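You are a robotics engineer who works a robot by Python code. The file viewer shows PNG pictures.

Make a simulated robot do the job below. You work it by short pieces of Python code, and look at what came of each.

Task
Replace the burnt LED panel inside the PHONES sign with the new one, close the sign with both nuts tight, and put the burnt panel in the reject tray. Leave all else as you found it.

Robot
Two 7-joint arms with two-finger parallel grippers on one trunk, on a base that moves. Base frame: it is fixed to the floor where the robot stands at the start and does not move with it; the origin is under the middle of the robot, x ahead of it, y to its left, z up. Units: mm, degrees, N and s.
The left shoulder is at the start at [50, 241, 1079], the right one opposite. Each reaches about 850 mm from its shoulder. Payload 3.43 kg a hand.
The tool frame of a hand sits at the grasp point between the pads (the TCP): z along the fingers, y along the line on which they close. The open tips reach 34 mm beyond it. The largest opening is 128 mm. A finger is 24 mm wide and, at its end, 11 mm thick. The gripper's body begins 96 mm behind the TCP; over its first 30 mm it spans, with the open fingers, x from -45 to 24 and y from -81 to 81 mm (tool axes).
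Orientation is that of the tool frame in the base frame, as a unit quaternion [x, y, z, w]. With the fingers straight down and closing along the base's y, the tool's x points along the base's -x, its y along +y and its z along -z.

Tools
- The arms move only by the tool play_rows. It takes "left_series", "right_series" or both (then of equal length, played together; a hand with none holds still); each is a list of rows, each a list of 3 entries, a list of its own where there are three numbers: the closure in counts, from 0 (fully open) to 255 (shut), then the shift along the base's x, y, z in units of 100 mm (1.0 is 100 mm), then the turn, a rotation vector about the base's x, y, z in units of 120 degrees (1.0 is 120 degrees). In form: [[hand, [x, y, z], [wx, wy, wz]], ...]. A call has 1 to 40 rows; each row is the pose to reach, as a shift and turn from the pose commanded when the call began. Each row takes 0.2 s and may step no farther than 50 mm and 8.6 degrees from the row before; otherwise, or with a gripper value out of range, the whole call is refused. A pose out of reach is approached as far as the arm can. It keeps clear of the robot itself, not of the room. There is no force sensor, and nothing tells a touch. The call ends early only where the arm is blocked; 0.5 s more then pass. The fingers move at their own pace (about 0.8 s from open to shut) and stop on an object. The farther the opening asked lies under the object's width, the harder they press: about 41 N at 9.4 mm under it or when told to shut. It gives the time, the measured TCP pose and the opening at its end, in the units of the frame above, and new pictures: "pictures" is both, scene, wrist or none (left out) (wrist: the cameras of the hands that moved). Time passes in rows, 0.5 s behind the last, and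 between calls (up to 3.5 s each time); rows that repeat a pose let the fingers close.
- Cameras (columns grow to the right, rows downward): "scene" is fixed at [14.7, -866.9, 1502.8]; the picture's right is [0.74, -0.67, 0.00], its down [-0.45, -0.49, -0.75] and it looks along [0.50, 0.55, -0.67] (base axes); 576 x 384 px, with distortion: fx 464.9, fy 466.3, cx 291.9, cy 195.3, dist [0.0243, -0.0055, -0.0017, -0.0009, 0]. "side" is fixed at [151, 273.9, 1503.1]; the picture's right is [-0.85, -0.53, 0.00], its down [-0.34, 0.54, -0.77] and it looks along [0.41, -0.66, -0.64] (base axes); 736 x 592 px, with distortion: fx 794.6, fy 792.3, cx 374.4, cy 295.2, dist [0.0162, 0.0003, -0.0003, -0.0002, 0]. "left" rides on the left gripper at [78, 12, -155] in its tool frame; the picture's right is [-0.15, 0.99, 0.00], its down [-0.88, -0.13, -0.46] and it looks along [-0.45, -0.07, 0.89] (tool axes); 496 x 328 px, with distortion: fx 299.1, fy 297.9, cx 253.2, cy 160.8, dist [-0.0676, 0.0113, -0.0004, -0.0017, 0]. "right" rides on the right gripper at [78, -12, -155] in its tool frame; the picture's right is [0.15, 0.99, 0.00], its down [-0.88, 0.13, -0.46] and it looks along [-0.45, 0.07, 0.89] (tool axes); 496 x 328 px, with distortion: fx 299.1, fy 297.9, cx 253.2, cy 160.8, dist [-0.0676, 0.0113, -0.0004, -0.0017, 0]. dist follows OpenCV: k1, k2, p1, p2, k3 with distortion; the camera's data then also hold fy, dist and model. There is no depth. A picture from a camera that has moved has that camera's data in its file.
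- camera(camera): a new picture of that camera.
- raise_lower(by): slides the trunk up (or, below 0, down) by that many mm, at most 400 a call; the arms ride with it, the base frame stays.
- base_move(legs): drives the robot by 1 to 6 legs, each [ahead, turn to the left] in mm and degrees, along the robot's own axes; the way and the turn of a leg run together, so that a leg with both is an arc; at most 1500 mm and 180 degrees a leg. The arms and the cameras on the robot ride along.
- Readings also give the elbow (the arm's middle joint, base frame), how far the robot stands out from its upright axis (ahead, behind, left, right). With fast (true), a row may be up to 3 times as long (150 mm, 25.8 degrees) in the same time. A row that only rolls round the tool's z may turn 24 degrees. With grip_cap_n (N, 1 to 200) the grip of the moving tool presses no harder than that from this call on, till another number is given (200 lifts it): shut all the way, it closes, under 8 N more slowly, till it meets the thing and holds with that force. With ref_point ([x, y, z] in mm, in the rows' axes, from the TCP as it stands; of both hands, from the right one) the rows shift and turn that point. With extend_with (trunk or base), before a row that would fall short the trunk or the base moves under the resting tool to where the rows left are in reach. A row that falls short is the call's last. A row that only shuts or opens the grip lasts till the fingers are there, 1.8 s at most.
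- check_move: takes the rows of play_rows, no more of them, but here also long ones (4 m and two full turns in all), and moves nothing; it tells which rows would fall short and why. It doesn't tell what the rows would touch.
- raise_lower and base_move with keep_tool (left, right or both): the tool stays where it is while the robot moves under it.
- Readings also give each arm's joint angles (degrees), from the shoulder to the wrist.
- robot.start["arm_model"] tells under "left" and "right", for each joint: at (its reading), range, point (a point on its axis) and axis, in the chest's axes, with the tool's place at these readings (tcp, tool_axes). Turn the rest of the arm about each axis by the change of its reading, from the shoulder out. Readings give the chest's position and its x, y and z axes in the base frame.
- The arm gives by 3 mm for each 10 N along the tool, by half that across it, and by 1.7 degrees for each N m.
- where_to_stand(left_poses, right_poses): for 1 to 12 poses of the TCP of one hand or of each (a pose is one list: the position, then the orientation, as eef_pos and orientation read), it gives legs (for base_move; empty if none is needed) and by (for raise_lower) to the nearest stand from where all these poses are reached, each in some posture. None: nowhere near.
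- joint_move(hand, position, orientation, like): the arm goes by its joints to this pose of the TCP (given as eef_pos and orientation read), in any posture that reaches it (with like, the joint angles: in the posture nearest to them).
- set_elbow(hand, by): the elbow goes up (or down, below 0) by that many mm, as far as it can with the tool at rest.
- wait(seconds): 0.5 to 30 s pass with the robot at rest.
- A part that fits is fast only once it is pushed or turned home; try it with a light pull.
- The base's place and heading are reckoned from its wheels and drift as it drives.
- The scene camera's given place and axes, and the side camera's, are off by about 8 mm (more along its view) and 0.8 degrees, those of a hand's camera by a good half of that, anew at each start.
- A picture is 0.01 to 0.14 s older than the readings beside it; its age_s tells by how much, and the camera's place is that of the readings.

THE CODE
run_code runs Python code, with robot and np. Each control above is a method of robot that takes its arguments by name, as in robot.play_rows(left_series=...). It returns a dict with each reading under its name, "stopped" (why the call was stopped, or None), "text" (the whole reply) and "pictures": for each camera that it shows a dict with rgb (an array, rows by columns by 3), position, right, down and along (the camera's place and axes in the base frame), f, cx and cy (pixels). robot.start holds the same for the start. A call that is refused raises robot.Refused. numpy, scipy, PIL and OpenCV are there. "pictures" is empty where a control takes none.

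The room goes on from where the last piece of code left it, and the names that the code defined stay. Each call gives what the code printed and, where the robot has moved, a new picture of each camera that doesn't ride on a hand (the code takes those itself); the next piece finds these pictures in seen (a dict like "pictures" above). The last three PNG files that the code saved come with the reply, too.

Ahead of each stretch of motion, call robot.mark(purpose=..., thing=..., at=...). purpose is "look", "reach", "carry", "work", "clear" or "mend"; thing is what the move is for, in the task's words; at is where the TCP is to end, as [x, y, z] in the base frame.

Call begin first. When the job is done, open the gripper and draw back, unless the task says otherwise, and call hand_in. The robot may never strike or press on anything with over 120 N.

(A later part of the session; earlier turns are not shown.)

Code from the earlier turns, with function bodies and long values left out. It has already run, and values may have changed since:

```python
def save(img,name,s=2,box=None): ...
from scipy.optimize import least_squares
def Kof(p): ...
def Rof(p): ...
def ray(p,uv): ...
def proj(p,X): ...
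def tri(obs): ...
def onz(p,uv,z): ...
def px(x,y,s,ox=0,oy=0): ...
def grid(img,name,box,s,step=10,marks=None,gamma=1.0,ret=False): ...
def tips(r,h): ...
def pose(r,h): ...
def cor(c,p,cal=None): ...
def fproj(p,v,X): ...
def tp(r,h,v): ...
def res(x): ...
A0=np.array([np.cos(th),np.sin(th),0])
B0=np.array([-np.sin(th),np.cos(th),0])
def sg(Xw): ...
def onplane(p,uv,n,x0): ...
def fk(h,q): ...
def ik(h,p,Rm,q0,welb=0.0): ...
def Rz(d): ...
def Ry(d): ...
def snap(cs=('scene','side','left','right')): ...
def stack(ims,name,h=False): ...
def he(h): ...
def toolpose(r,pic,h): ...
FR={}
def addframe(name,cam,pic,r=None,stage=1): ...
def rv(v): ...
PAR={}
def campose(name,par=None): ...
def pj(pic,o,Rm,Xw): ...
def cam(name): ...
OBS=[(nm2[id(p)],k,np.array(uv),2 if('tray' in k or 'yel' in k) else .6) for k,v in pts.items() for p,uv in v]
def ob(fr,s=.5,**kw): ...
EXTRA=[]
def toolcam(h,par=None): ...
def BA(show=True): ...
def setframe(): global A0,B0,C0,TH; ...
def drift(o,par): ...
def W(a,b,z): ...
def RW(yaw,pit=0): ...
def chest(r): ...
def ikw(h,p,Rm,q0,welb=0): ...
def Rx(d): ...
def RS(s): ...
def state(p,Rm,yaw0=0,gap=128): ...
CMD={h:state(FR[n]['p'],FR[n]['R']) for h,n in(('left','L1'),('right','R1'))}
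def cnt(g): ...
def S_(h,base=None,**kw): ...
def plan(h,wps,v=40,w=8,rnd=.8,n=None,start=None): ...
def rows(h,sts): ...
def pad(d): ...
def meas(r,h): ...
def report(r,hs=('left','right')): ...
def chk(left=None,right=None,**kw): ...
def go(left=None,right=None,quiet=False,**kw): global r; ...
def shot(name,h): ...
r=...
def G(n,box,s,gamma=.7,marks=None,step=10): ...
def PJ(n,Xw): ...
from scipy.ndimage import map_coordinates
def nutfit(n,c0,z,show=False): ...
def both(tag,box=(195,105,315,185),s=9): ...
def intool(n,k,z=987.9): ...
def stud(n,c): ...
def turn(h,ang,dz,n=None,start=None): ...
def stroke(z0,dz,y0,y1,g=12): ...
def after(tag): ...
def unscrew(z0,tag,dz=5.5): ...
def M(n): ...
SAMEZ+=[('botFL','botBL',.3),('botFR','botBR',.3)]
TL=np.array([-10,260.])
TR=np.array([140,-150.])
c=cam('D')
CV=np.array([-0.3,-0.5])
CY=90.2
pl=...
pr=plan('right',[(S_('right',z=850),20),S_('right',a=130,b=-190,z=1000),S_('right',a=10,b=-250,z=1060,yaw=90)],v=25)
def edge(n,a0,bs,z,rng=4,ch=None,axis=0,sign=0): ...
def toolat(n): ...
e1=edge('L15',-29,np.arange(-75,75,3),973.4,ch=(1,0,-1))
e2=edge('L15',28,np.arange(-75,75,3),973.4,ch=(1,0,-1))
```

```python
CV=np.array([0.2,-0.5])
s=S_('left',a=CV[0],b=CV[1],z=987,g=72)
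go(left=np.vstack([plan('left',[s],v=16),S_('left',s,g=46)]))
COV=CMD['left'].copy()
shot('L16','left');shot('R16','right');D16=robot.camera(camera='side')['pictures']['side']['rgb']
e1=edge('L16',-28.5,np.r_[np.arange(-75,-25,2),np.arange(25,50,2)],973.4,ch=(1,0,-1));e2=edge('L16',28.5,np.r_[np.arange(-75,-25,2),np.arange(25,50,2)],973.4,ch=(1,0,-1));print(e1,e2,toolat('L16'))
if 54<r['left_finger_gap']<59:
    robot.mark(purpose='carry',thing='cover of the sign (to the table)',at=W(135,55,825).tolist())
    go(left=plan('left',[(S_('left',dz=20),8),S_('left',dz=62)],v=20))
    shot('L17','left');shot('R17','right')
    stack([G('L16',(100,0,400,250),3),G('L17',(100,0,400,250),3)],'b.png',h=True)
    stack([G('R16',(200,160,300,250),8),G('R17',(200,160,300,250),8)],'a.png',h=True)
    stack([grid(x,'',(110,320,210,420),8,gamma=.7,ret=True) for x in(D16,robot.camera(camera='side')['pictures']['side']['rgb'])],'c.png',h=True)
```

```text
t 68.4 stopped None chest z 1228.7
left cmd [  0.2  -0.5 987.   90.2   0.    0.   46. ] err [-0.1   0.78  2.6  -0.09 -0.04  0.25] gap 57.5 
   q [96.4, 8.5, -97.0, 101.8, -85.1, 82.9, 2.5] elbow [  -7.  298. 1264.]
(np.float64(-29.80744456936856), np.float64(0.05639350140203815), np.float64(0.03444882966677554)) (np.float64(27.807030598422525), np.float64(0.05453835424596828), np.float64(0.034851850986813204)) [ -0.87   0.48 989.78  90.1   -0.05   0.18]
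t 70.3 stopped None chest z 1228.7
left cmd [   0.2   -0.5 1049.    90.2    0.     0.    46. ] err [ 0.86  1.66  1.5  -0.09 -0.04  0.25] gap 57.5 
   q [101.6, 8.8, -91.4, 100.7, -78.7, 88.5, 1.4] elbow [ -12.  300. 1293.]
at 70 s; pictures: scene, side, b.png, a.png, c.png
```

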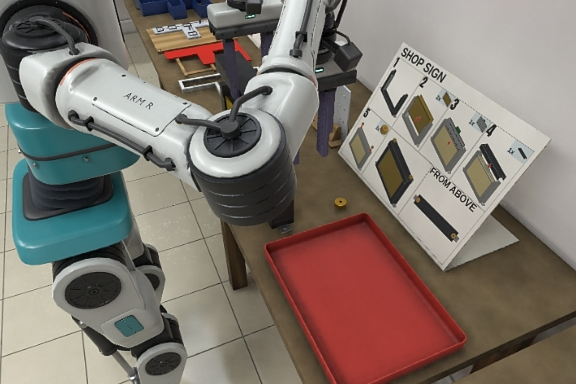

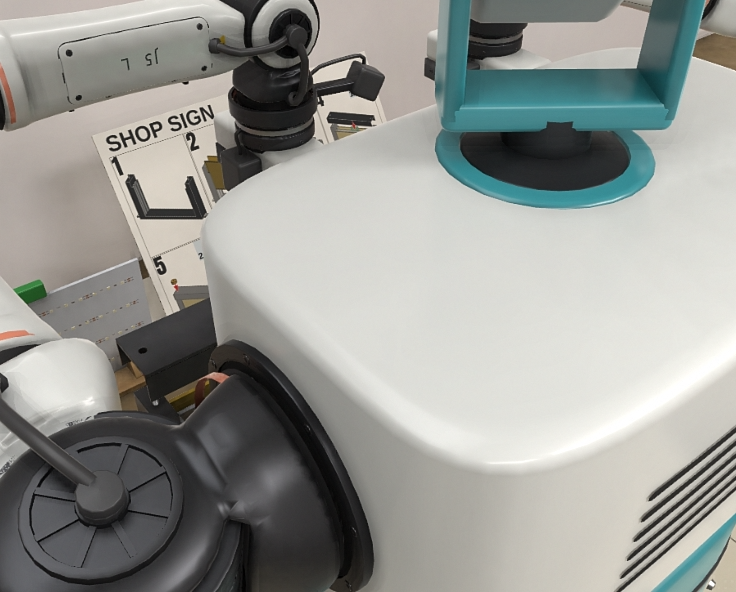

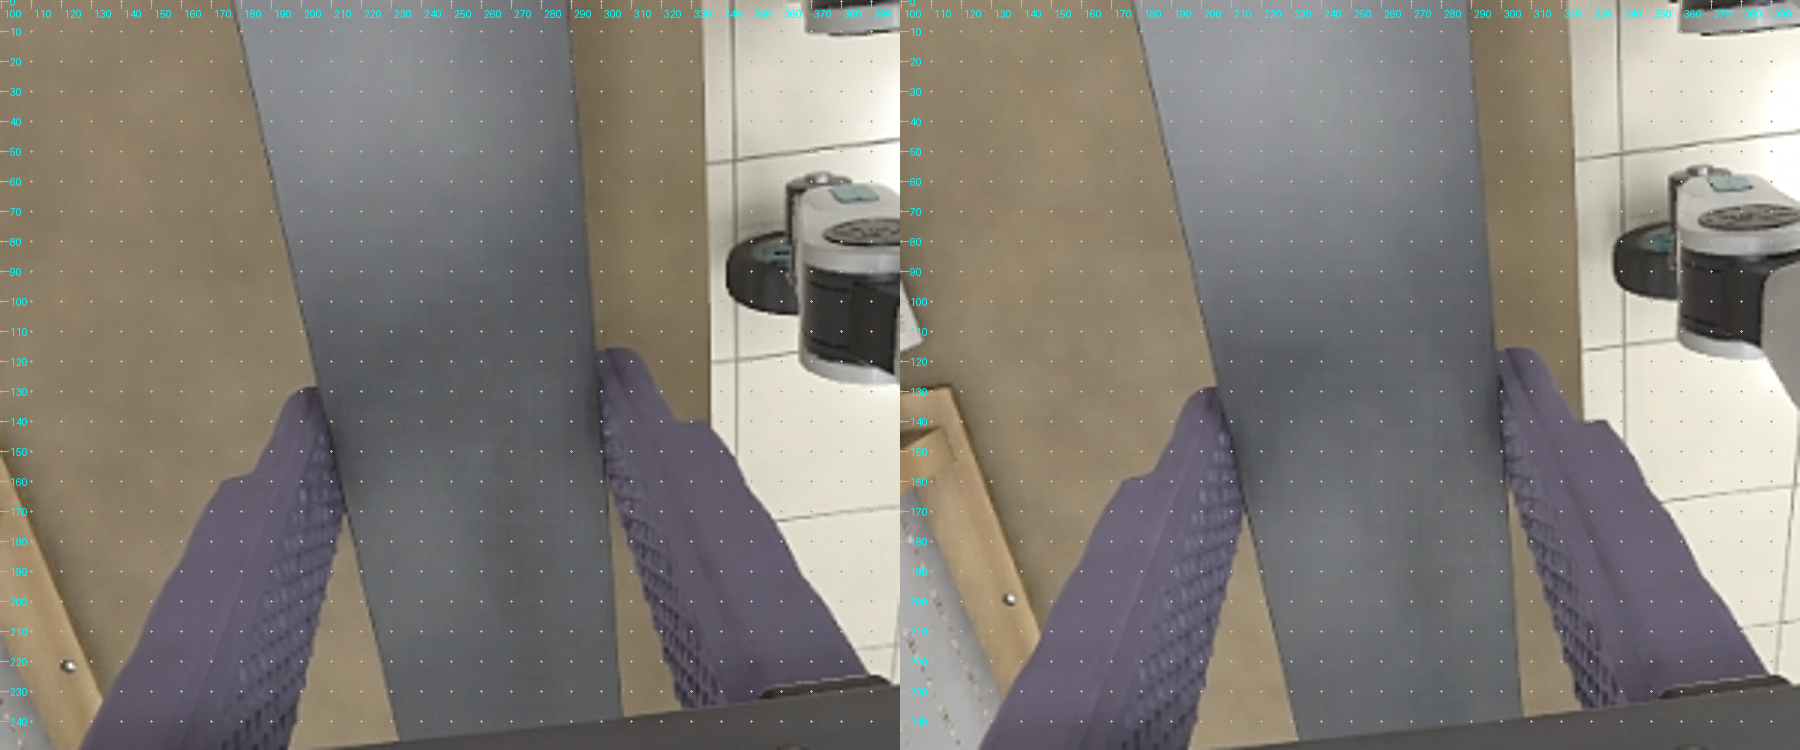

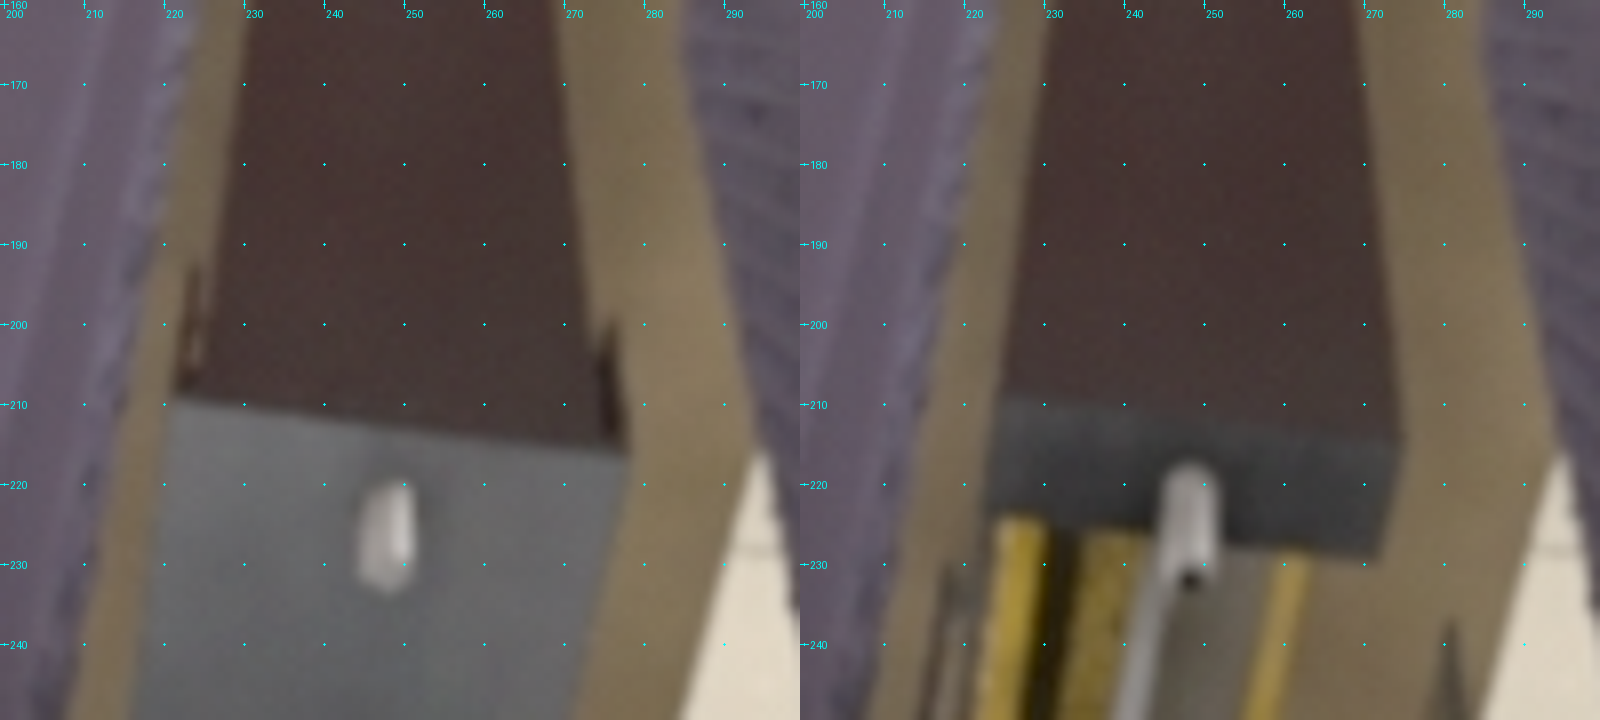

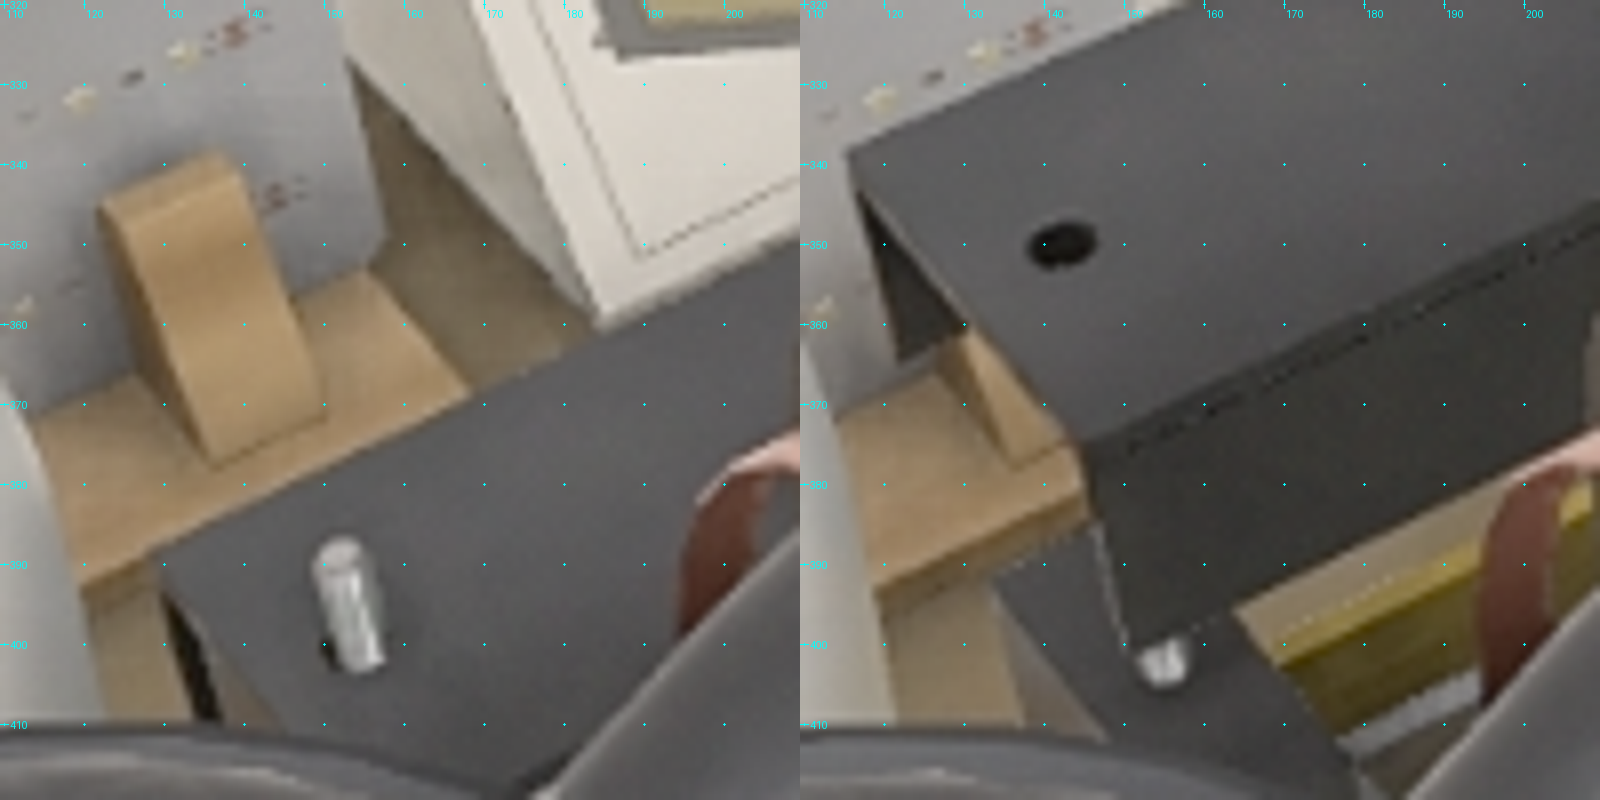

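```python
CT=np.array([135,55.])
pl=plan('left',[S_('left',a=CT[0],b=CT[1],z=1049),S_('left',a=CT[0],b=CT[1],z=860),(S_('left',a=CT[0],b=CT[1],z=835),12),(S_('left',a=CT[0],b=CT[1],z=824.3),5)],v=30)
pr=plan('right',[S_('right',a=0,b=-130,z=1050,g=36)],v=18);pr=np.vstack([[CMD['right']]*(len(pl)-len(pr)),pr]);print(len(pl))
go(left=pl,right=pr)
shot('L18','left');shot('R18','right')
stack([G('L18',(0,0,496,250),3),G('R18',(0,0,496,250),3)],'b.png')
stack([G('R18',(190,90,320,250),8)],'a.png')
grid(robot.camera(camera='side')['pictures']['side']['rgb'],'c.png',(110,340,230,440),10,gamma=.7)
```

```text
17
t 74.4 stopped None chest z 1232.4
left cmd [135.   55.  824.3  90.2   0.    0.   46. ] err [ 0.04  2.31  2.1  -0.09 -0.04  0.25] gap 57.5 
   q [78.2, 8.0, -104.8, 68.0, -95.3, 70.6, -27.6] elbow [ -16.  296. 1168.]
right cmd [   0. -130. 1050.   90.    0.    0.   36.] err [-0.76  0.43  0.2   0.11  0.25  0.04] gap 36.4 
   q [87.7, 44.6, -76.5, 122.2, 95.2, -100.9, -11.9] elbow [ -78. -415. 1229.]
at 74 s; pictures: scene, side, b.png, a.png, c.png
```

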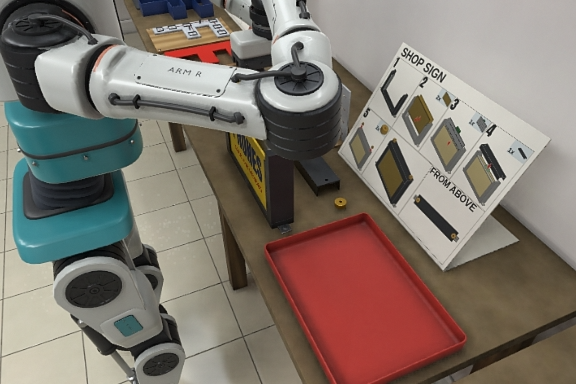

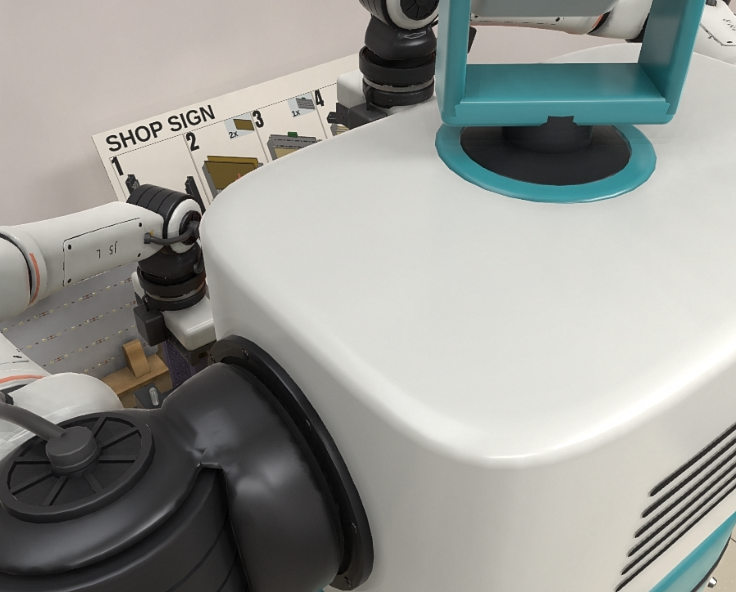

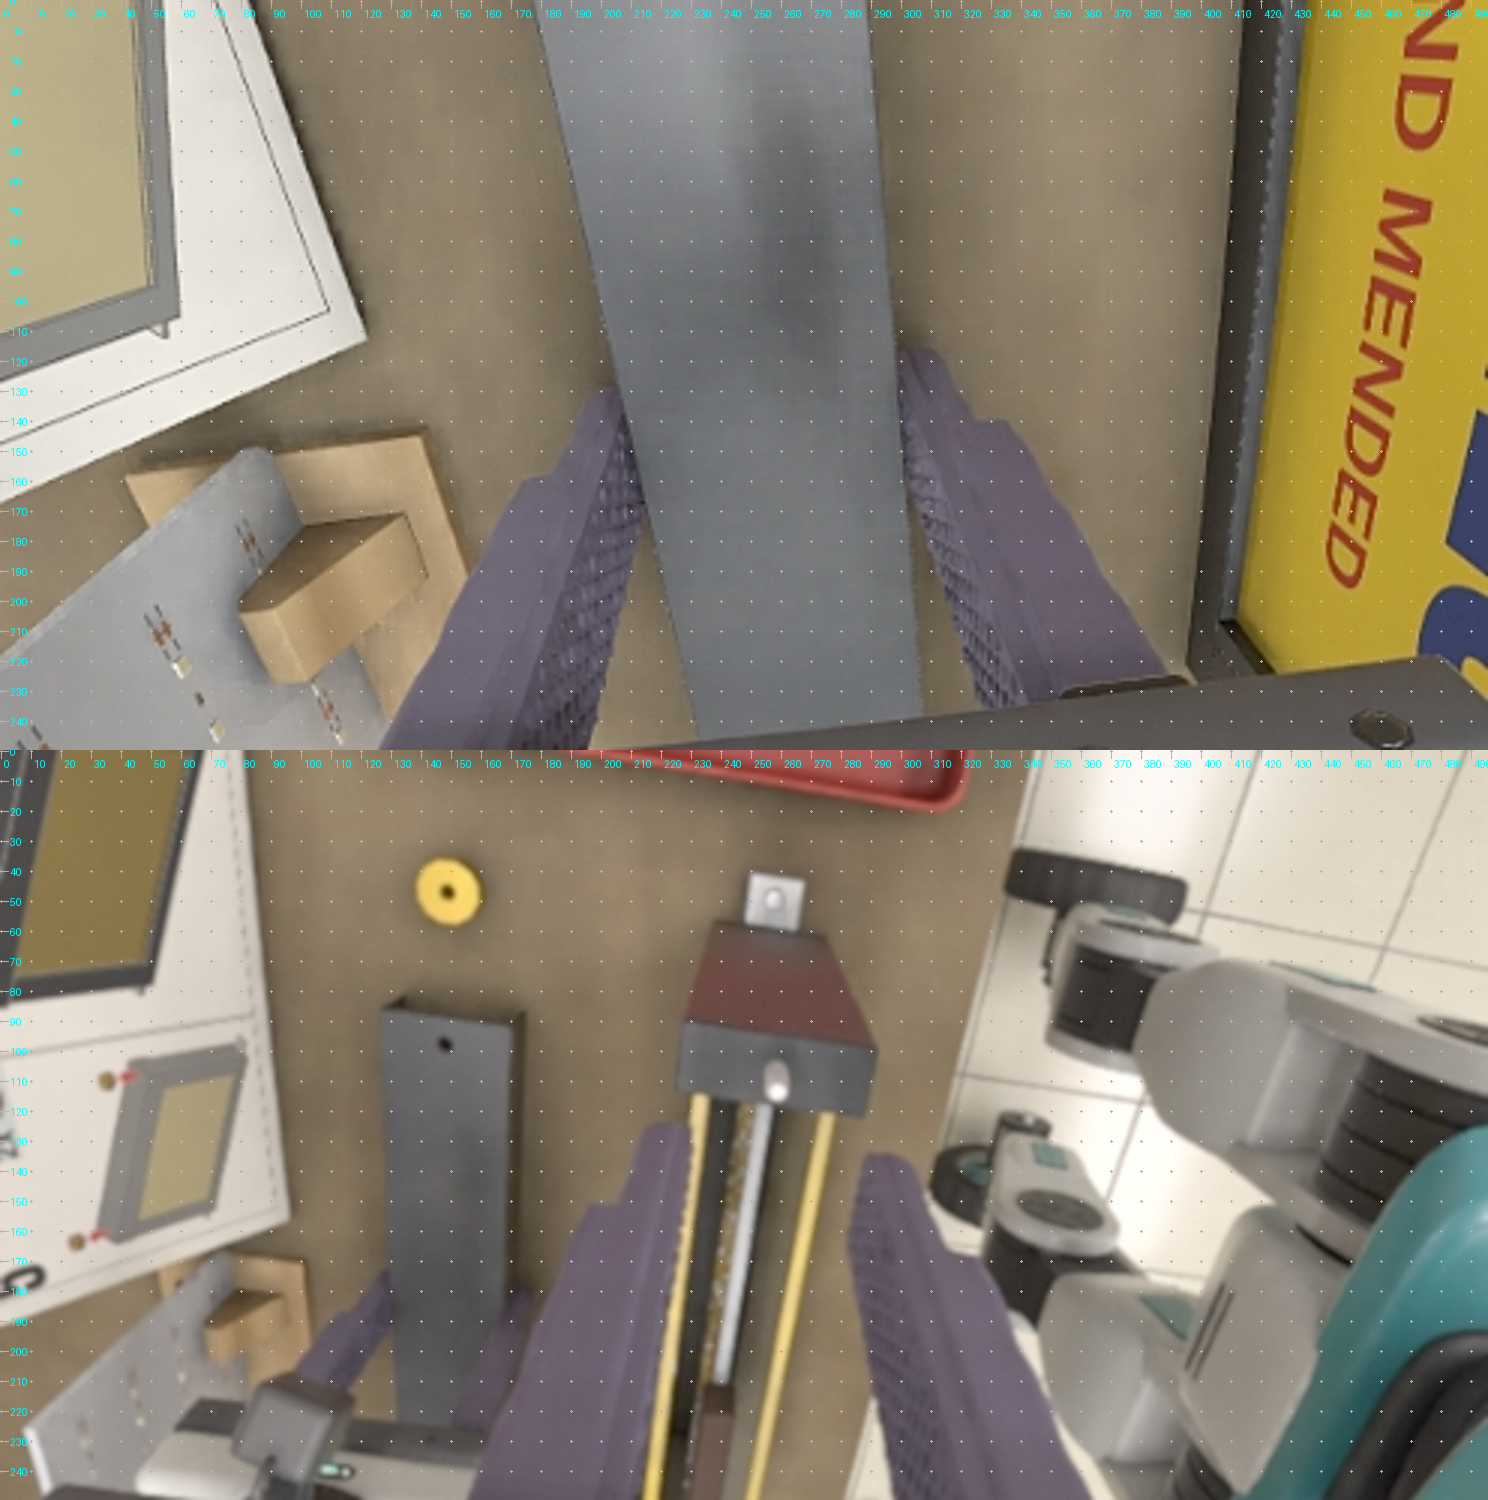

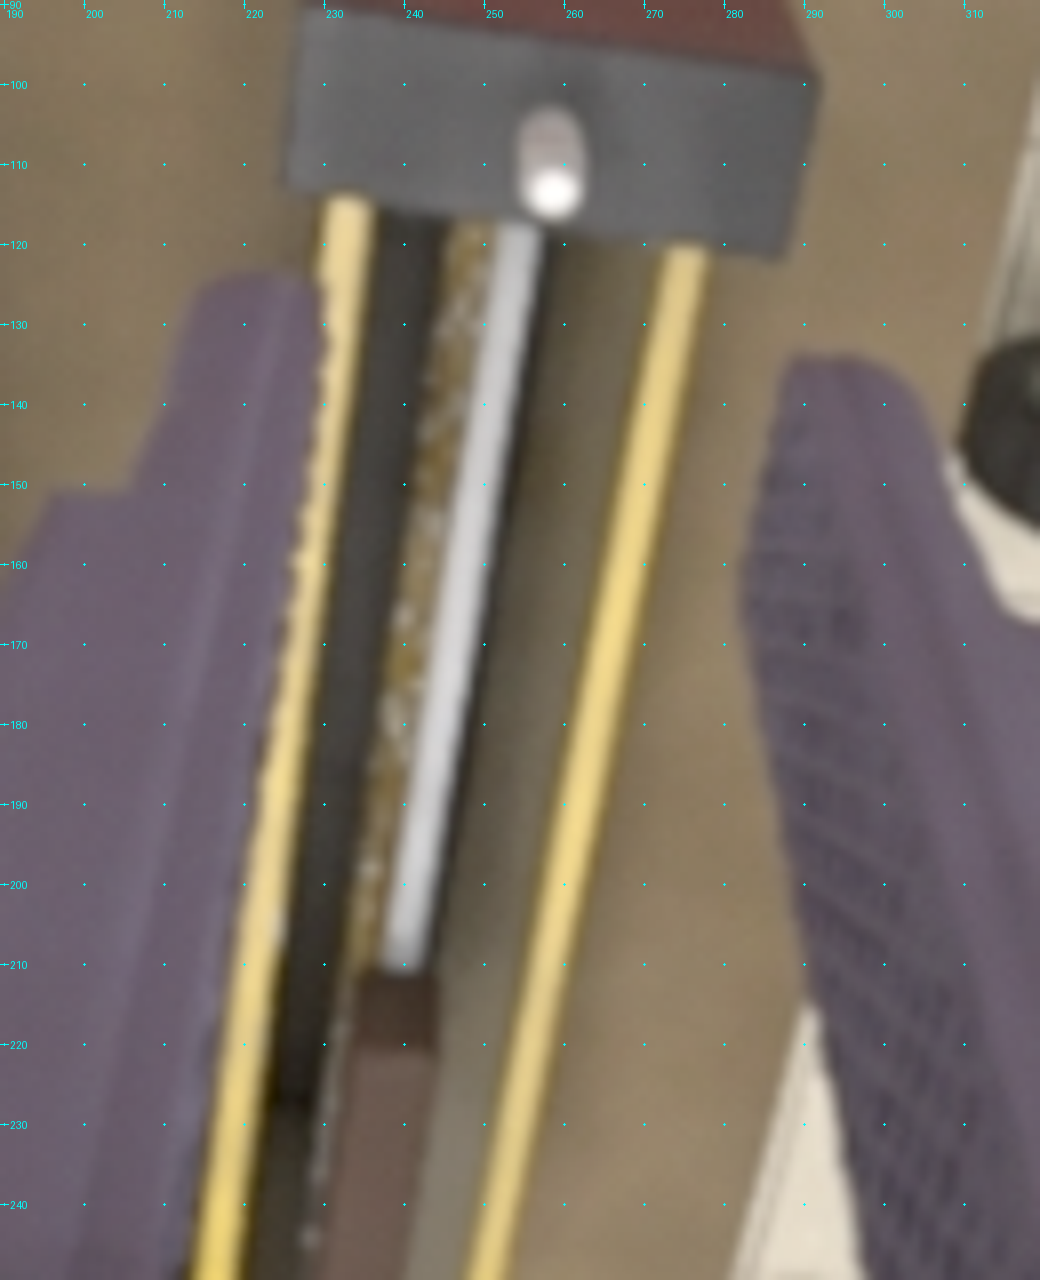

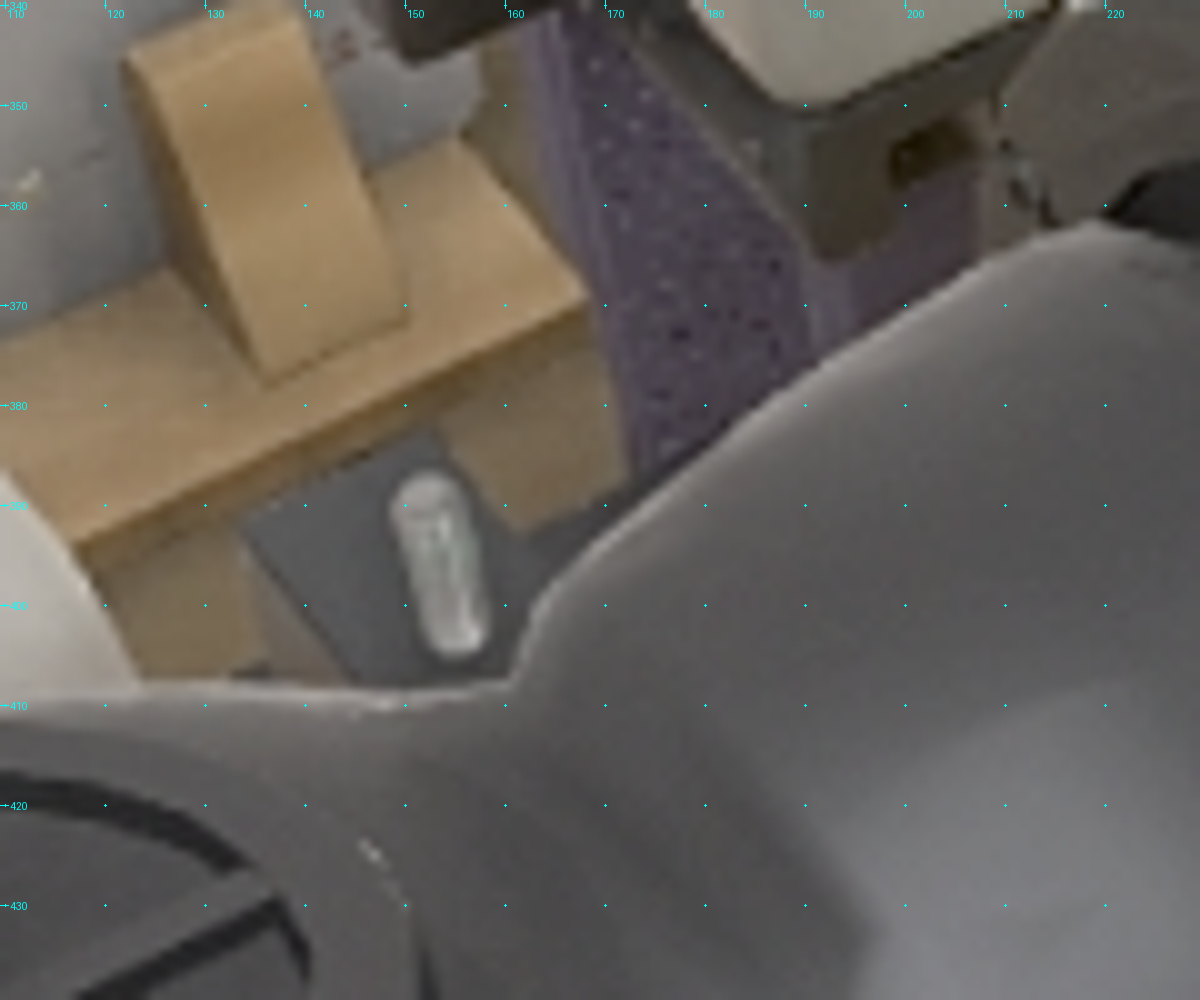

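```python
COVT=CMD['left'].copy()
robot.mark(purpose='clear',thing='cover of the sign',at=W(135,55,825).tolist())
go(left=[S_('left',g=76)])
shot('L19','left');shot('R19','right')
pl=plan('left',[(S_('left',z=870),22),S_('left',a=165,b=110,z=1005,g=40),S_('left',a=260,b=179.5,z=1012,g=34,yaw=90)],v=32)
pr=plan('right',[S_('right',a=0,b=0,z=1030,g=30)],v=25);pr=np.vstack([[CMD['right']]*(len(pl)+1-len(pr)),pr]);print(len(pl),len(pr))
robot.mark(purpose='reach',thing='burnt LED panel (right hand) and new LED panel (left hand)',at=W(0,0,985).tolist())
go(left=pl,right=pr)
shot('L20','left');shot('R20','right')
stack([G('L20',(0,0,496,250),3),G('R20',(0,0,496,250),3)],'b.png')
stack([G('R20',(200,70,310,250),8)],'a.png')
stack([G('L20',(200,70,310,250),8)],'c.png')
```

```text
t 75.2 stopped None chest z 1232.4
left cmd [135.   55.  824.3  90.2   0.    0.   76. ] err [ 0.02  2.09  2.2  -0.09 -0.04  0.25] gap 75.5 
   q [78.1, 8.0, -104.8, 68.0, -95.3, 70.6, -27.6] elbow [ -16.  296. 1168.]
13 14
t 79.0 stopped None chest z 1232.5
left cmd [ 260.   179.5 1012.    90.     0.     0.    34. ] err [ 0.27 -0.39  1.7  -0.05 -0.09 -0.07] gap 35.1 
   q [93.6, 11.9, -95.1, 43.0, -84.4, 89.4, -59.3] elbow [  -7.  315. 1249.]
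right cmd [   0.    0. 1030.   90.    0.    0.   30.] err [-0.74 -0.35  0.4  -0.05  0.   -0.  ] gap 29.7 
   q [87.4, 20.0, -81.1, 110.9, 90.5, -98.4, 0.9] elbow [ -19. -300. 1220.]
at 79 s; pictures: scene, side, b.png, a.png, c.png
```

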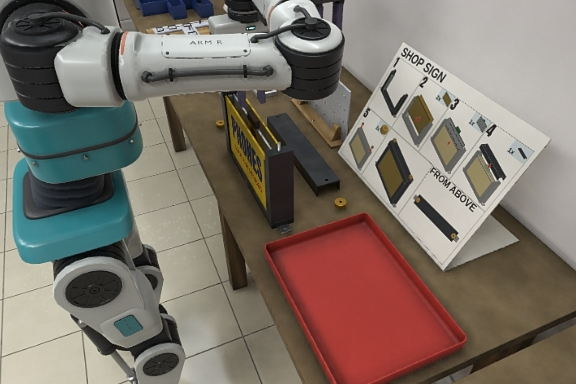

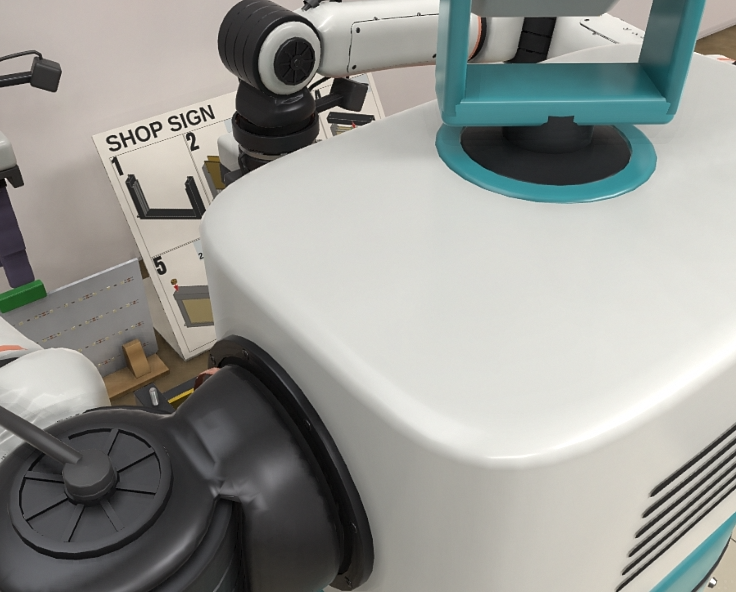

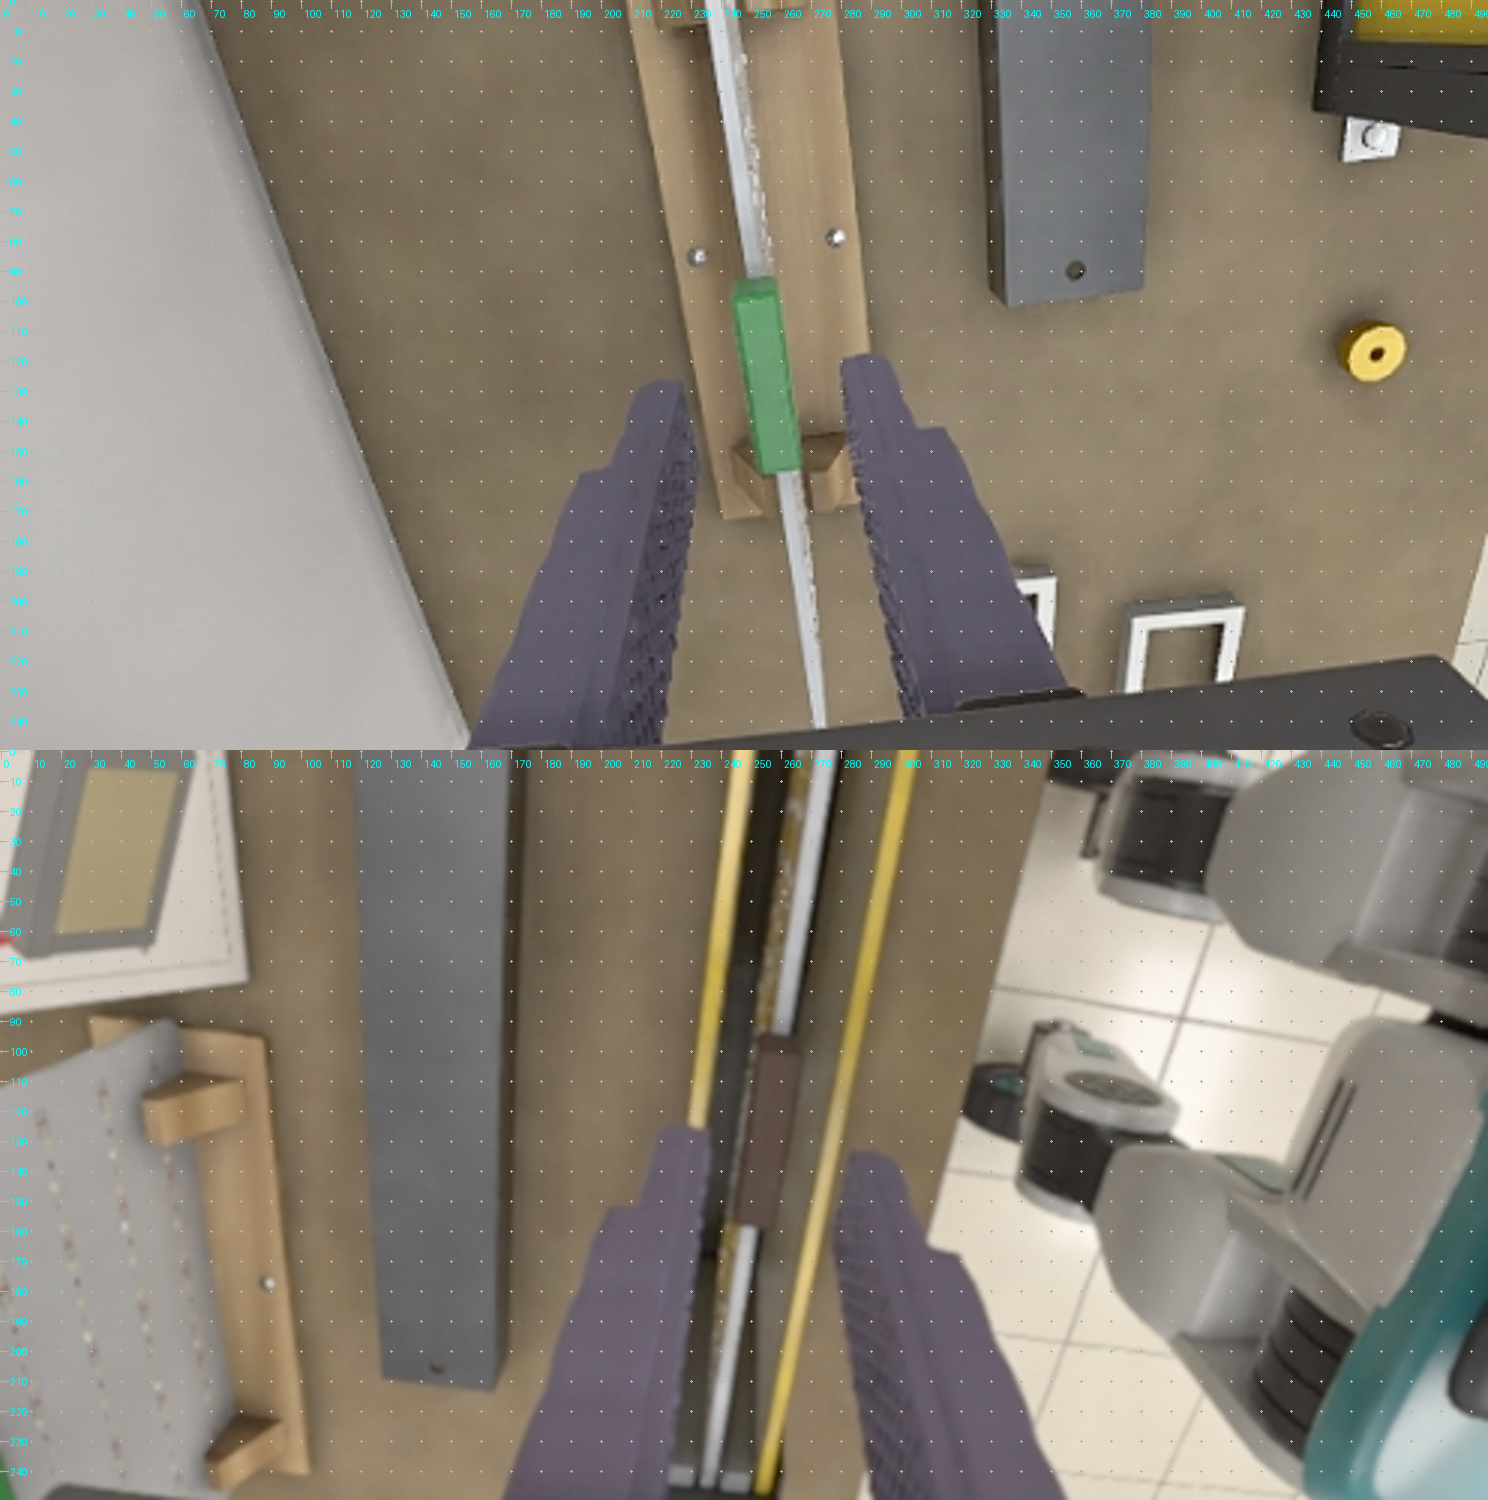

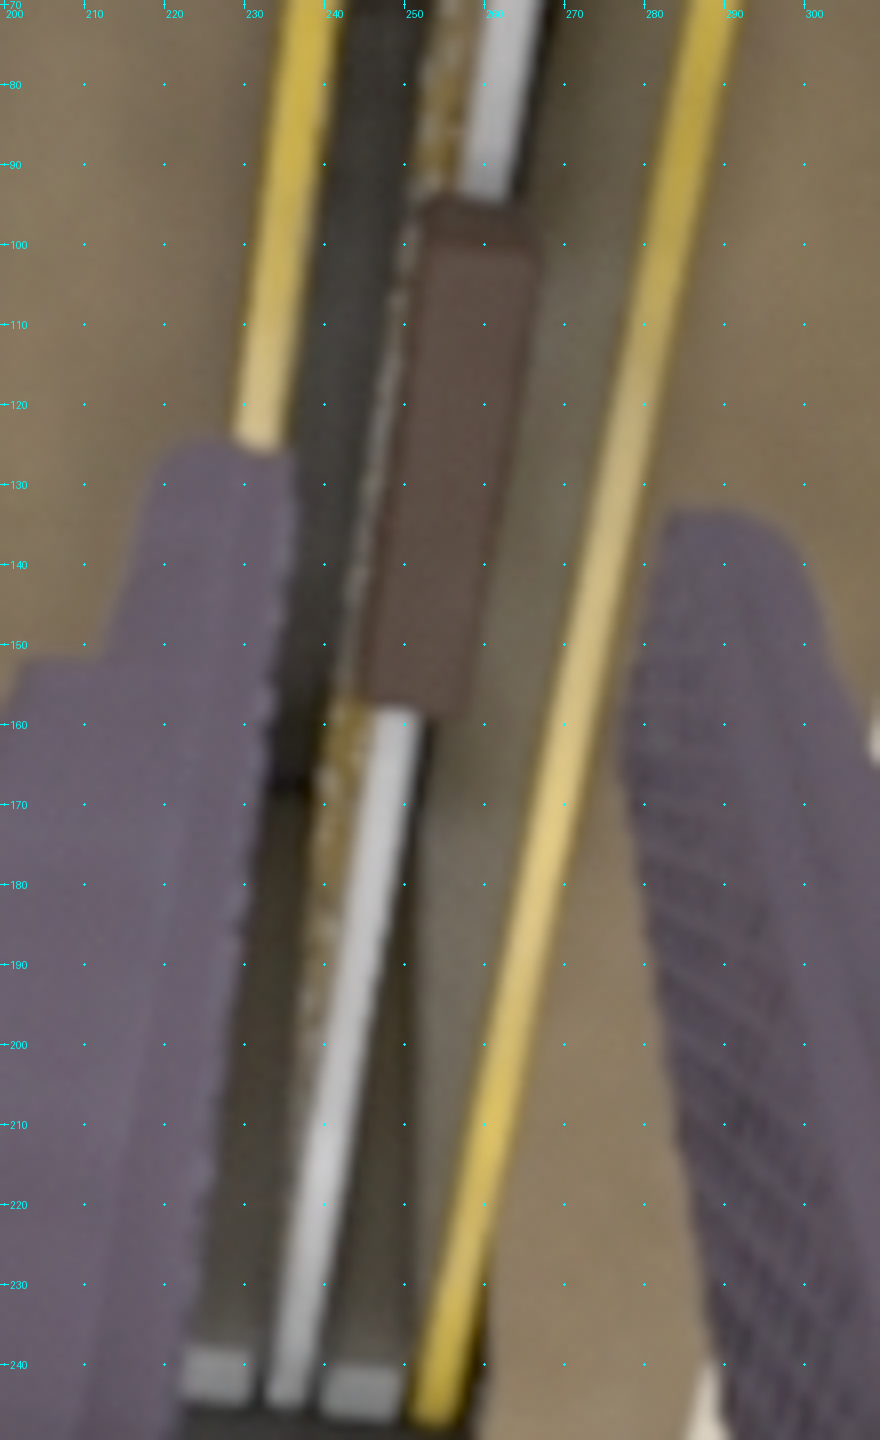

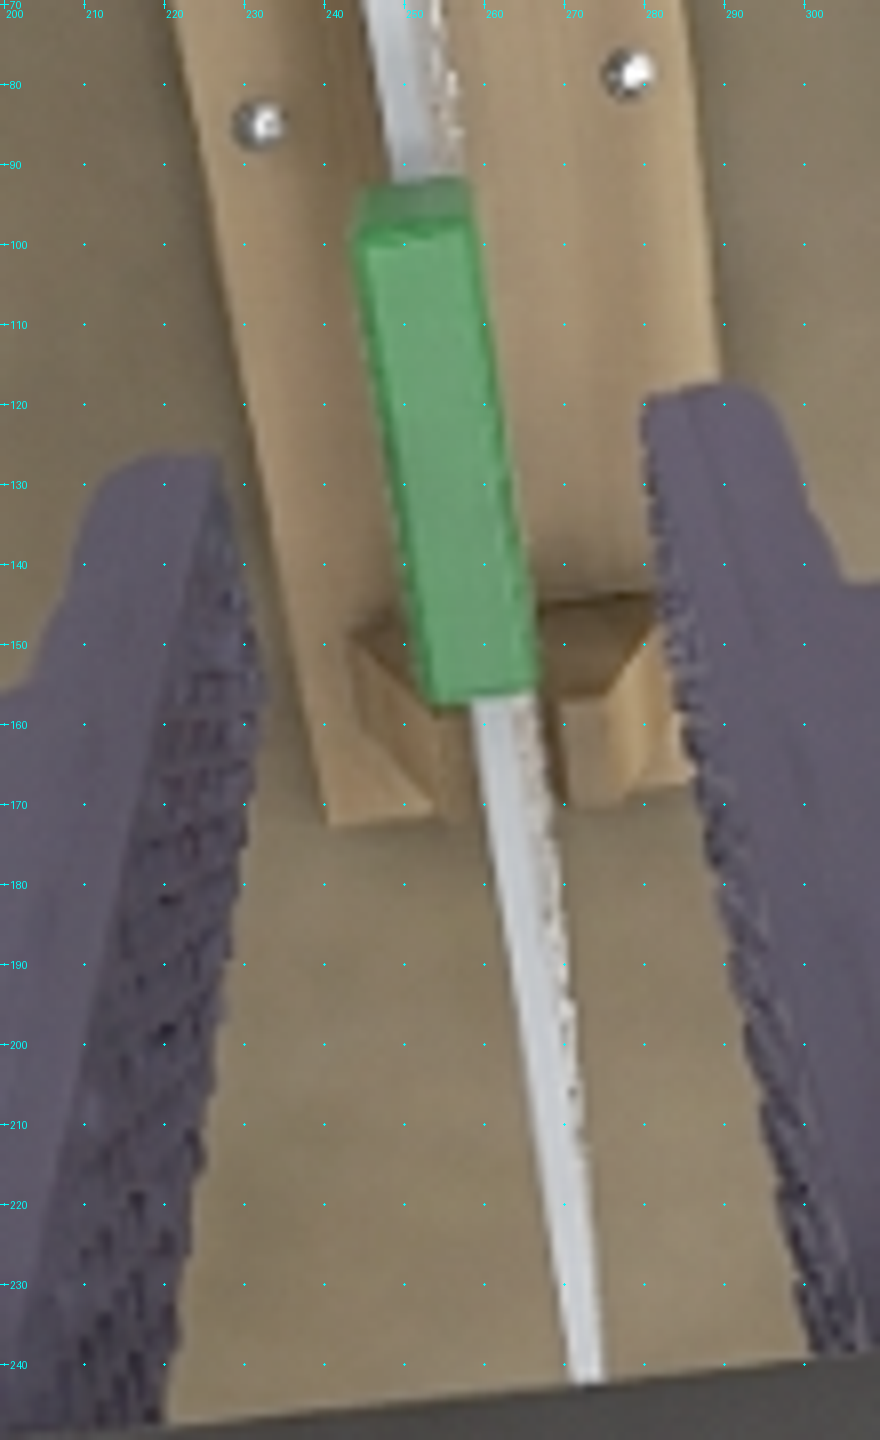

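```python
for n in('R15','R17','R18','R20','L20','L18','L15'): FR[n]['k']=1.6
ob('R18',.5,footR=(257.3,49.7),botBR=(238,56.3),botFR=(275,61),studR=(258.6,113.3),otabR=(238.8,220.7),nutRT=(148.6,47),cvh=(147.7,97.6),postFR=(292.3,98.5),postFRi=(287.5,122.2),postBRi=(225,113))
ob('R17',.6,studR=(247.3,230.5),postFR=(275,214.3),postFRi=(272,229.7))
ob('R15',.5,nutRT=(157.8,130),botBR=(234.3,135.8),botFR=(266.7,140))
ob('R14',.3,nutRT=(257.86,153.03))
ob('R20',.5,otabR=(259.3,101),otabL=(251,158.2));ob('R20',.8,scr=(89,177.4),cardBL=(82.3,76.5))
ob('L20',.5,scr=(278.3,78.6),footL=(457.3,44.6),tabFR=(258.5,97.3),tabFL=(266.8,156),botBL=(437.8,36.3),nutLT=(458.6,117.3))
ob('L14',.3,nutLT=(255.0,143.7))
ob('L15',.8,cardBL=(99.7,119),panTR=(9.8,191.5));ob('L18',.8,cardBL=(121.7,112.5))
ob('D',.6,studL=(152.2,388.8))
OBS[:]=[o for o in OBS if o[1] not in('cvh','postBRi','studL')]
SAMEZ+=[('otabR','otabL',.2),('postFR','postFRi',.2)]
PAR['otabL']=W(0,25,968)
EXTRA.append(lambda p:np.r_[(p['studR']-p['nutR'])[:2]/.2])
BA()
grid(seen['scene']['rgb'],'a.png',(210,80,310,170),12,gamma=.7)
```

```text
cost 53.1669864907912
cal_scene [ 0.17  3.77 19.8   0.12  0.28  0.71]
cal_side [-0.08  3.07  5.58  0.47  0.16 -0.47]
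cal_left [-2.74 -0.47 -3.25  0.02  0.3  -0.41]
cal_right [-3.21 -5.3   5.55  0.19  0.29 -0.22]
drift [ 2.03 -4.25 -0.44]
tip [ 0.08 -0.11]
botBL [609.11 -49.51 780.47] sd [0.5 0.5 1. ] sg [ 24.53 155.23 780.47] []
botBR [ 504.9  -340.2   780.25] sd [0.5 0.5 0.9] sg [  25.48 -153.57  780.25] []
botFL [560.95 -32.84 780.46] sd [0.5 0.5 1. ] sg [-26.43 154.51 780.46] []
botFR [ 457.12 -323.57  780.37] sd [0.5 0.5 0.9] sg [ -25.11 -154.19  780.37] []
cardBL [ 754.26 -238.21  783.07] sd [0.8 0.6 1.3] sg [225.24  27.2  783.07] [('L12', [-0.1, -1.0])]
cardBR [ 620.58 -637.48  782.97] sd [1.1 1.3 1.4] sg [ 235.44 -393.73  782.97] []
cardTR [ 760.87 -684.74 1043.97] sd [1.7 1.5 1.5] sg [ 383.44 -390.42 1043.97] []
covBL [612.49 -48.18 973.59] sd [0.4 0.4 0.7] sg [ 27.25 157.64 973.59] []
covBR [ 507.28 -343.89  973.64] sd [0.4 0.4 0.7] sg [  28.97 -156.23  973.64] []
covFL [559.23 -29.14 973.62] sd [0.4 0.4 0.7] sg [-29.31 157.41 973.62] [('D', [-1.1, -0.6])]
covFR [ 454.02 -324.64  973.61] sd [0.4 0.4 0.6] sg [ -27.66 -156.26  973.61] [('R2', [1.1, -0.6])]
footL [589.1  -29.59 783.21] sd [0.4 0.5 1. ] sg [ -1.07 167.16 783.21] []
footR [ 476.6  -343.46  783.37] sd [0.4 0.5 1. ] sg [  -0.02 -166.26  783.37] []
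nutL [581.75 -49.83 989.99] sd [0.3 0.3 0.6] sg [ -1.09 145.62 989.99] [('L0', [0.2, 1.0])]
nutLT [613.59  62.83 794.52] sd [0.6 0.6 1.4] sg [ -9.49 262.4  794.52] []
nutR [ 484.15 -322.86  989.98] sd [0.3 0.3 0.6] sg [   0.07 -144.33  989.98] []
nutRT [ 612.98 -375.92  794.27] sd [0.5 0.8 1.9] sg [ 139.26 -150.37  794.27] []
otabL [ 541.22 -161.08  958.49] sd [0.8 1.7 2.4] sg [ -1.33  27.22 958.49] []
otabR [ 525.58 -207.04  958.49] sd [0.6 1.3 2.4] sg [ -0.4  -21.32 958.49] []
panTL [883.24  22.57 936.4 ] sd [3.1 2.7 1.4] sg [257.76 316.31 936.4 ] []
panTR [ 792.72 -230.95  936.38] sd [1.1 0.8 1.3] sg [258.93  47.12 936.38] []
postFR [ 456.9  -323.62  968.78] sd [0.5 1.  2.4] sg [ -25.3  -154.32  968.78] []
postFRi [ 463.28 -304.88  968.77] sd [0.5 1.2 2.4] sg [ -25.68 -134.53  968.77] []
scr [809.76 -94.5  786.39] sd [0.8 0.7 1.6] sg [228.51 181.22 786.39] []
studR [ 484.21 -322.84  986.59] sd [0.3 0.4 1.6] sg [   0.12 -144.28  986.59] []
tabFL [841.51 -80.34 954.81] sd [0.8 0.8 1.4] sg [253.55 205.35 954.81] []
tabFR [ 825.22 -126.17  954.8 ] sd [0.7 0.6 1.3] sg [253.83 156.71 954.8 ] [('S', [-0.3, -1.1])]
trayFL [ 399.95 -367.6   807.28] sd [2.2 2.4 3. ] sg [ -63.88 -215.06  807.28] [('R0', [-0.6, 1.0]), ('S', [-1.4, -0.8])]
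trayFR [ 503.15 -747.22  807.44] sd [3. 3. 3.] sg [ 162.37 -536.88  807.44] []
yelBL [552.31 -59.41 801.88] sd [3.2 2.7 4.7] sg [-25.52 126.6  801.88] []
yelBR [ 467.18 -294.54  801.88] sd [2.4 3.1 4.7] sg [ -25.53 -123.48  801.88] [('R0', [2.1, -0.0]), ('S', [0.2, 2.3]), ('D', [-0.1, -1.1])]
at 79 s; pictures: a.png
```

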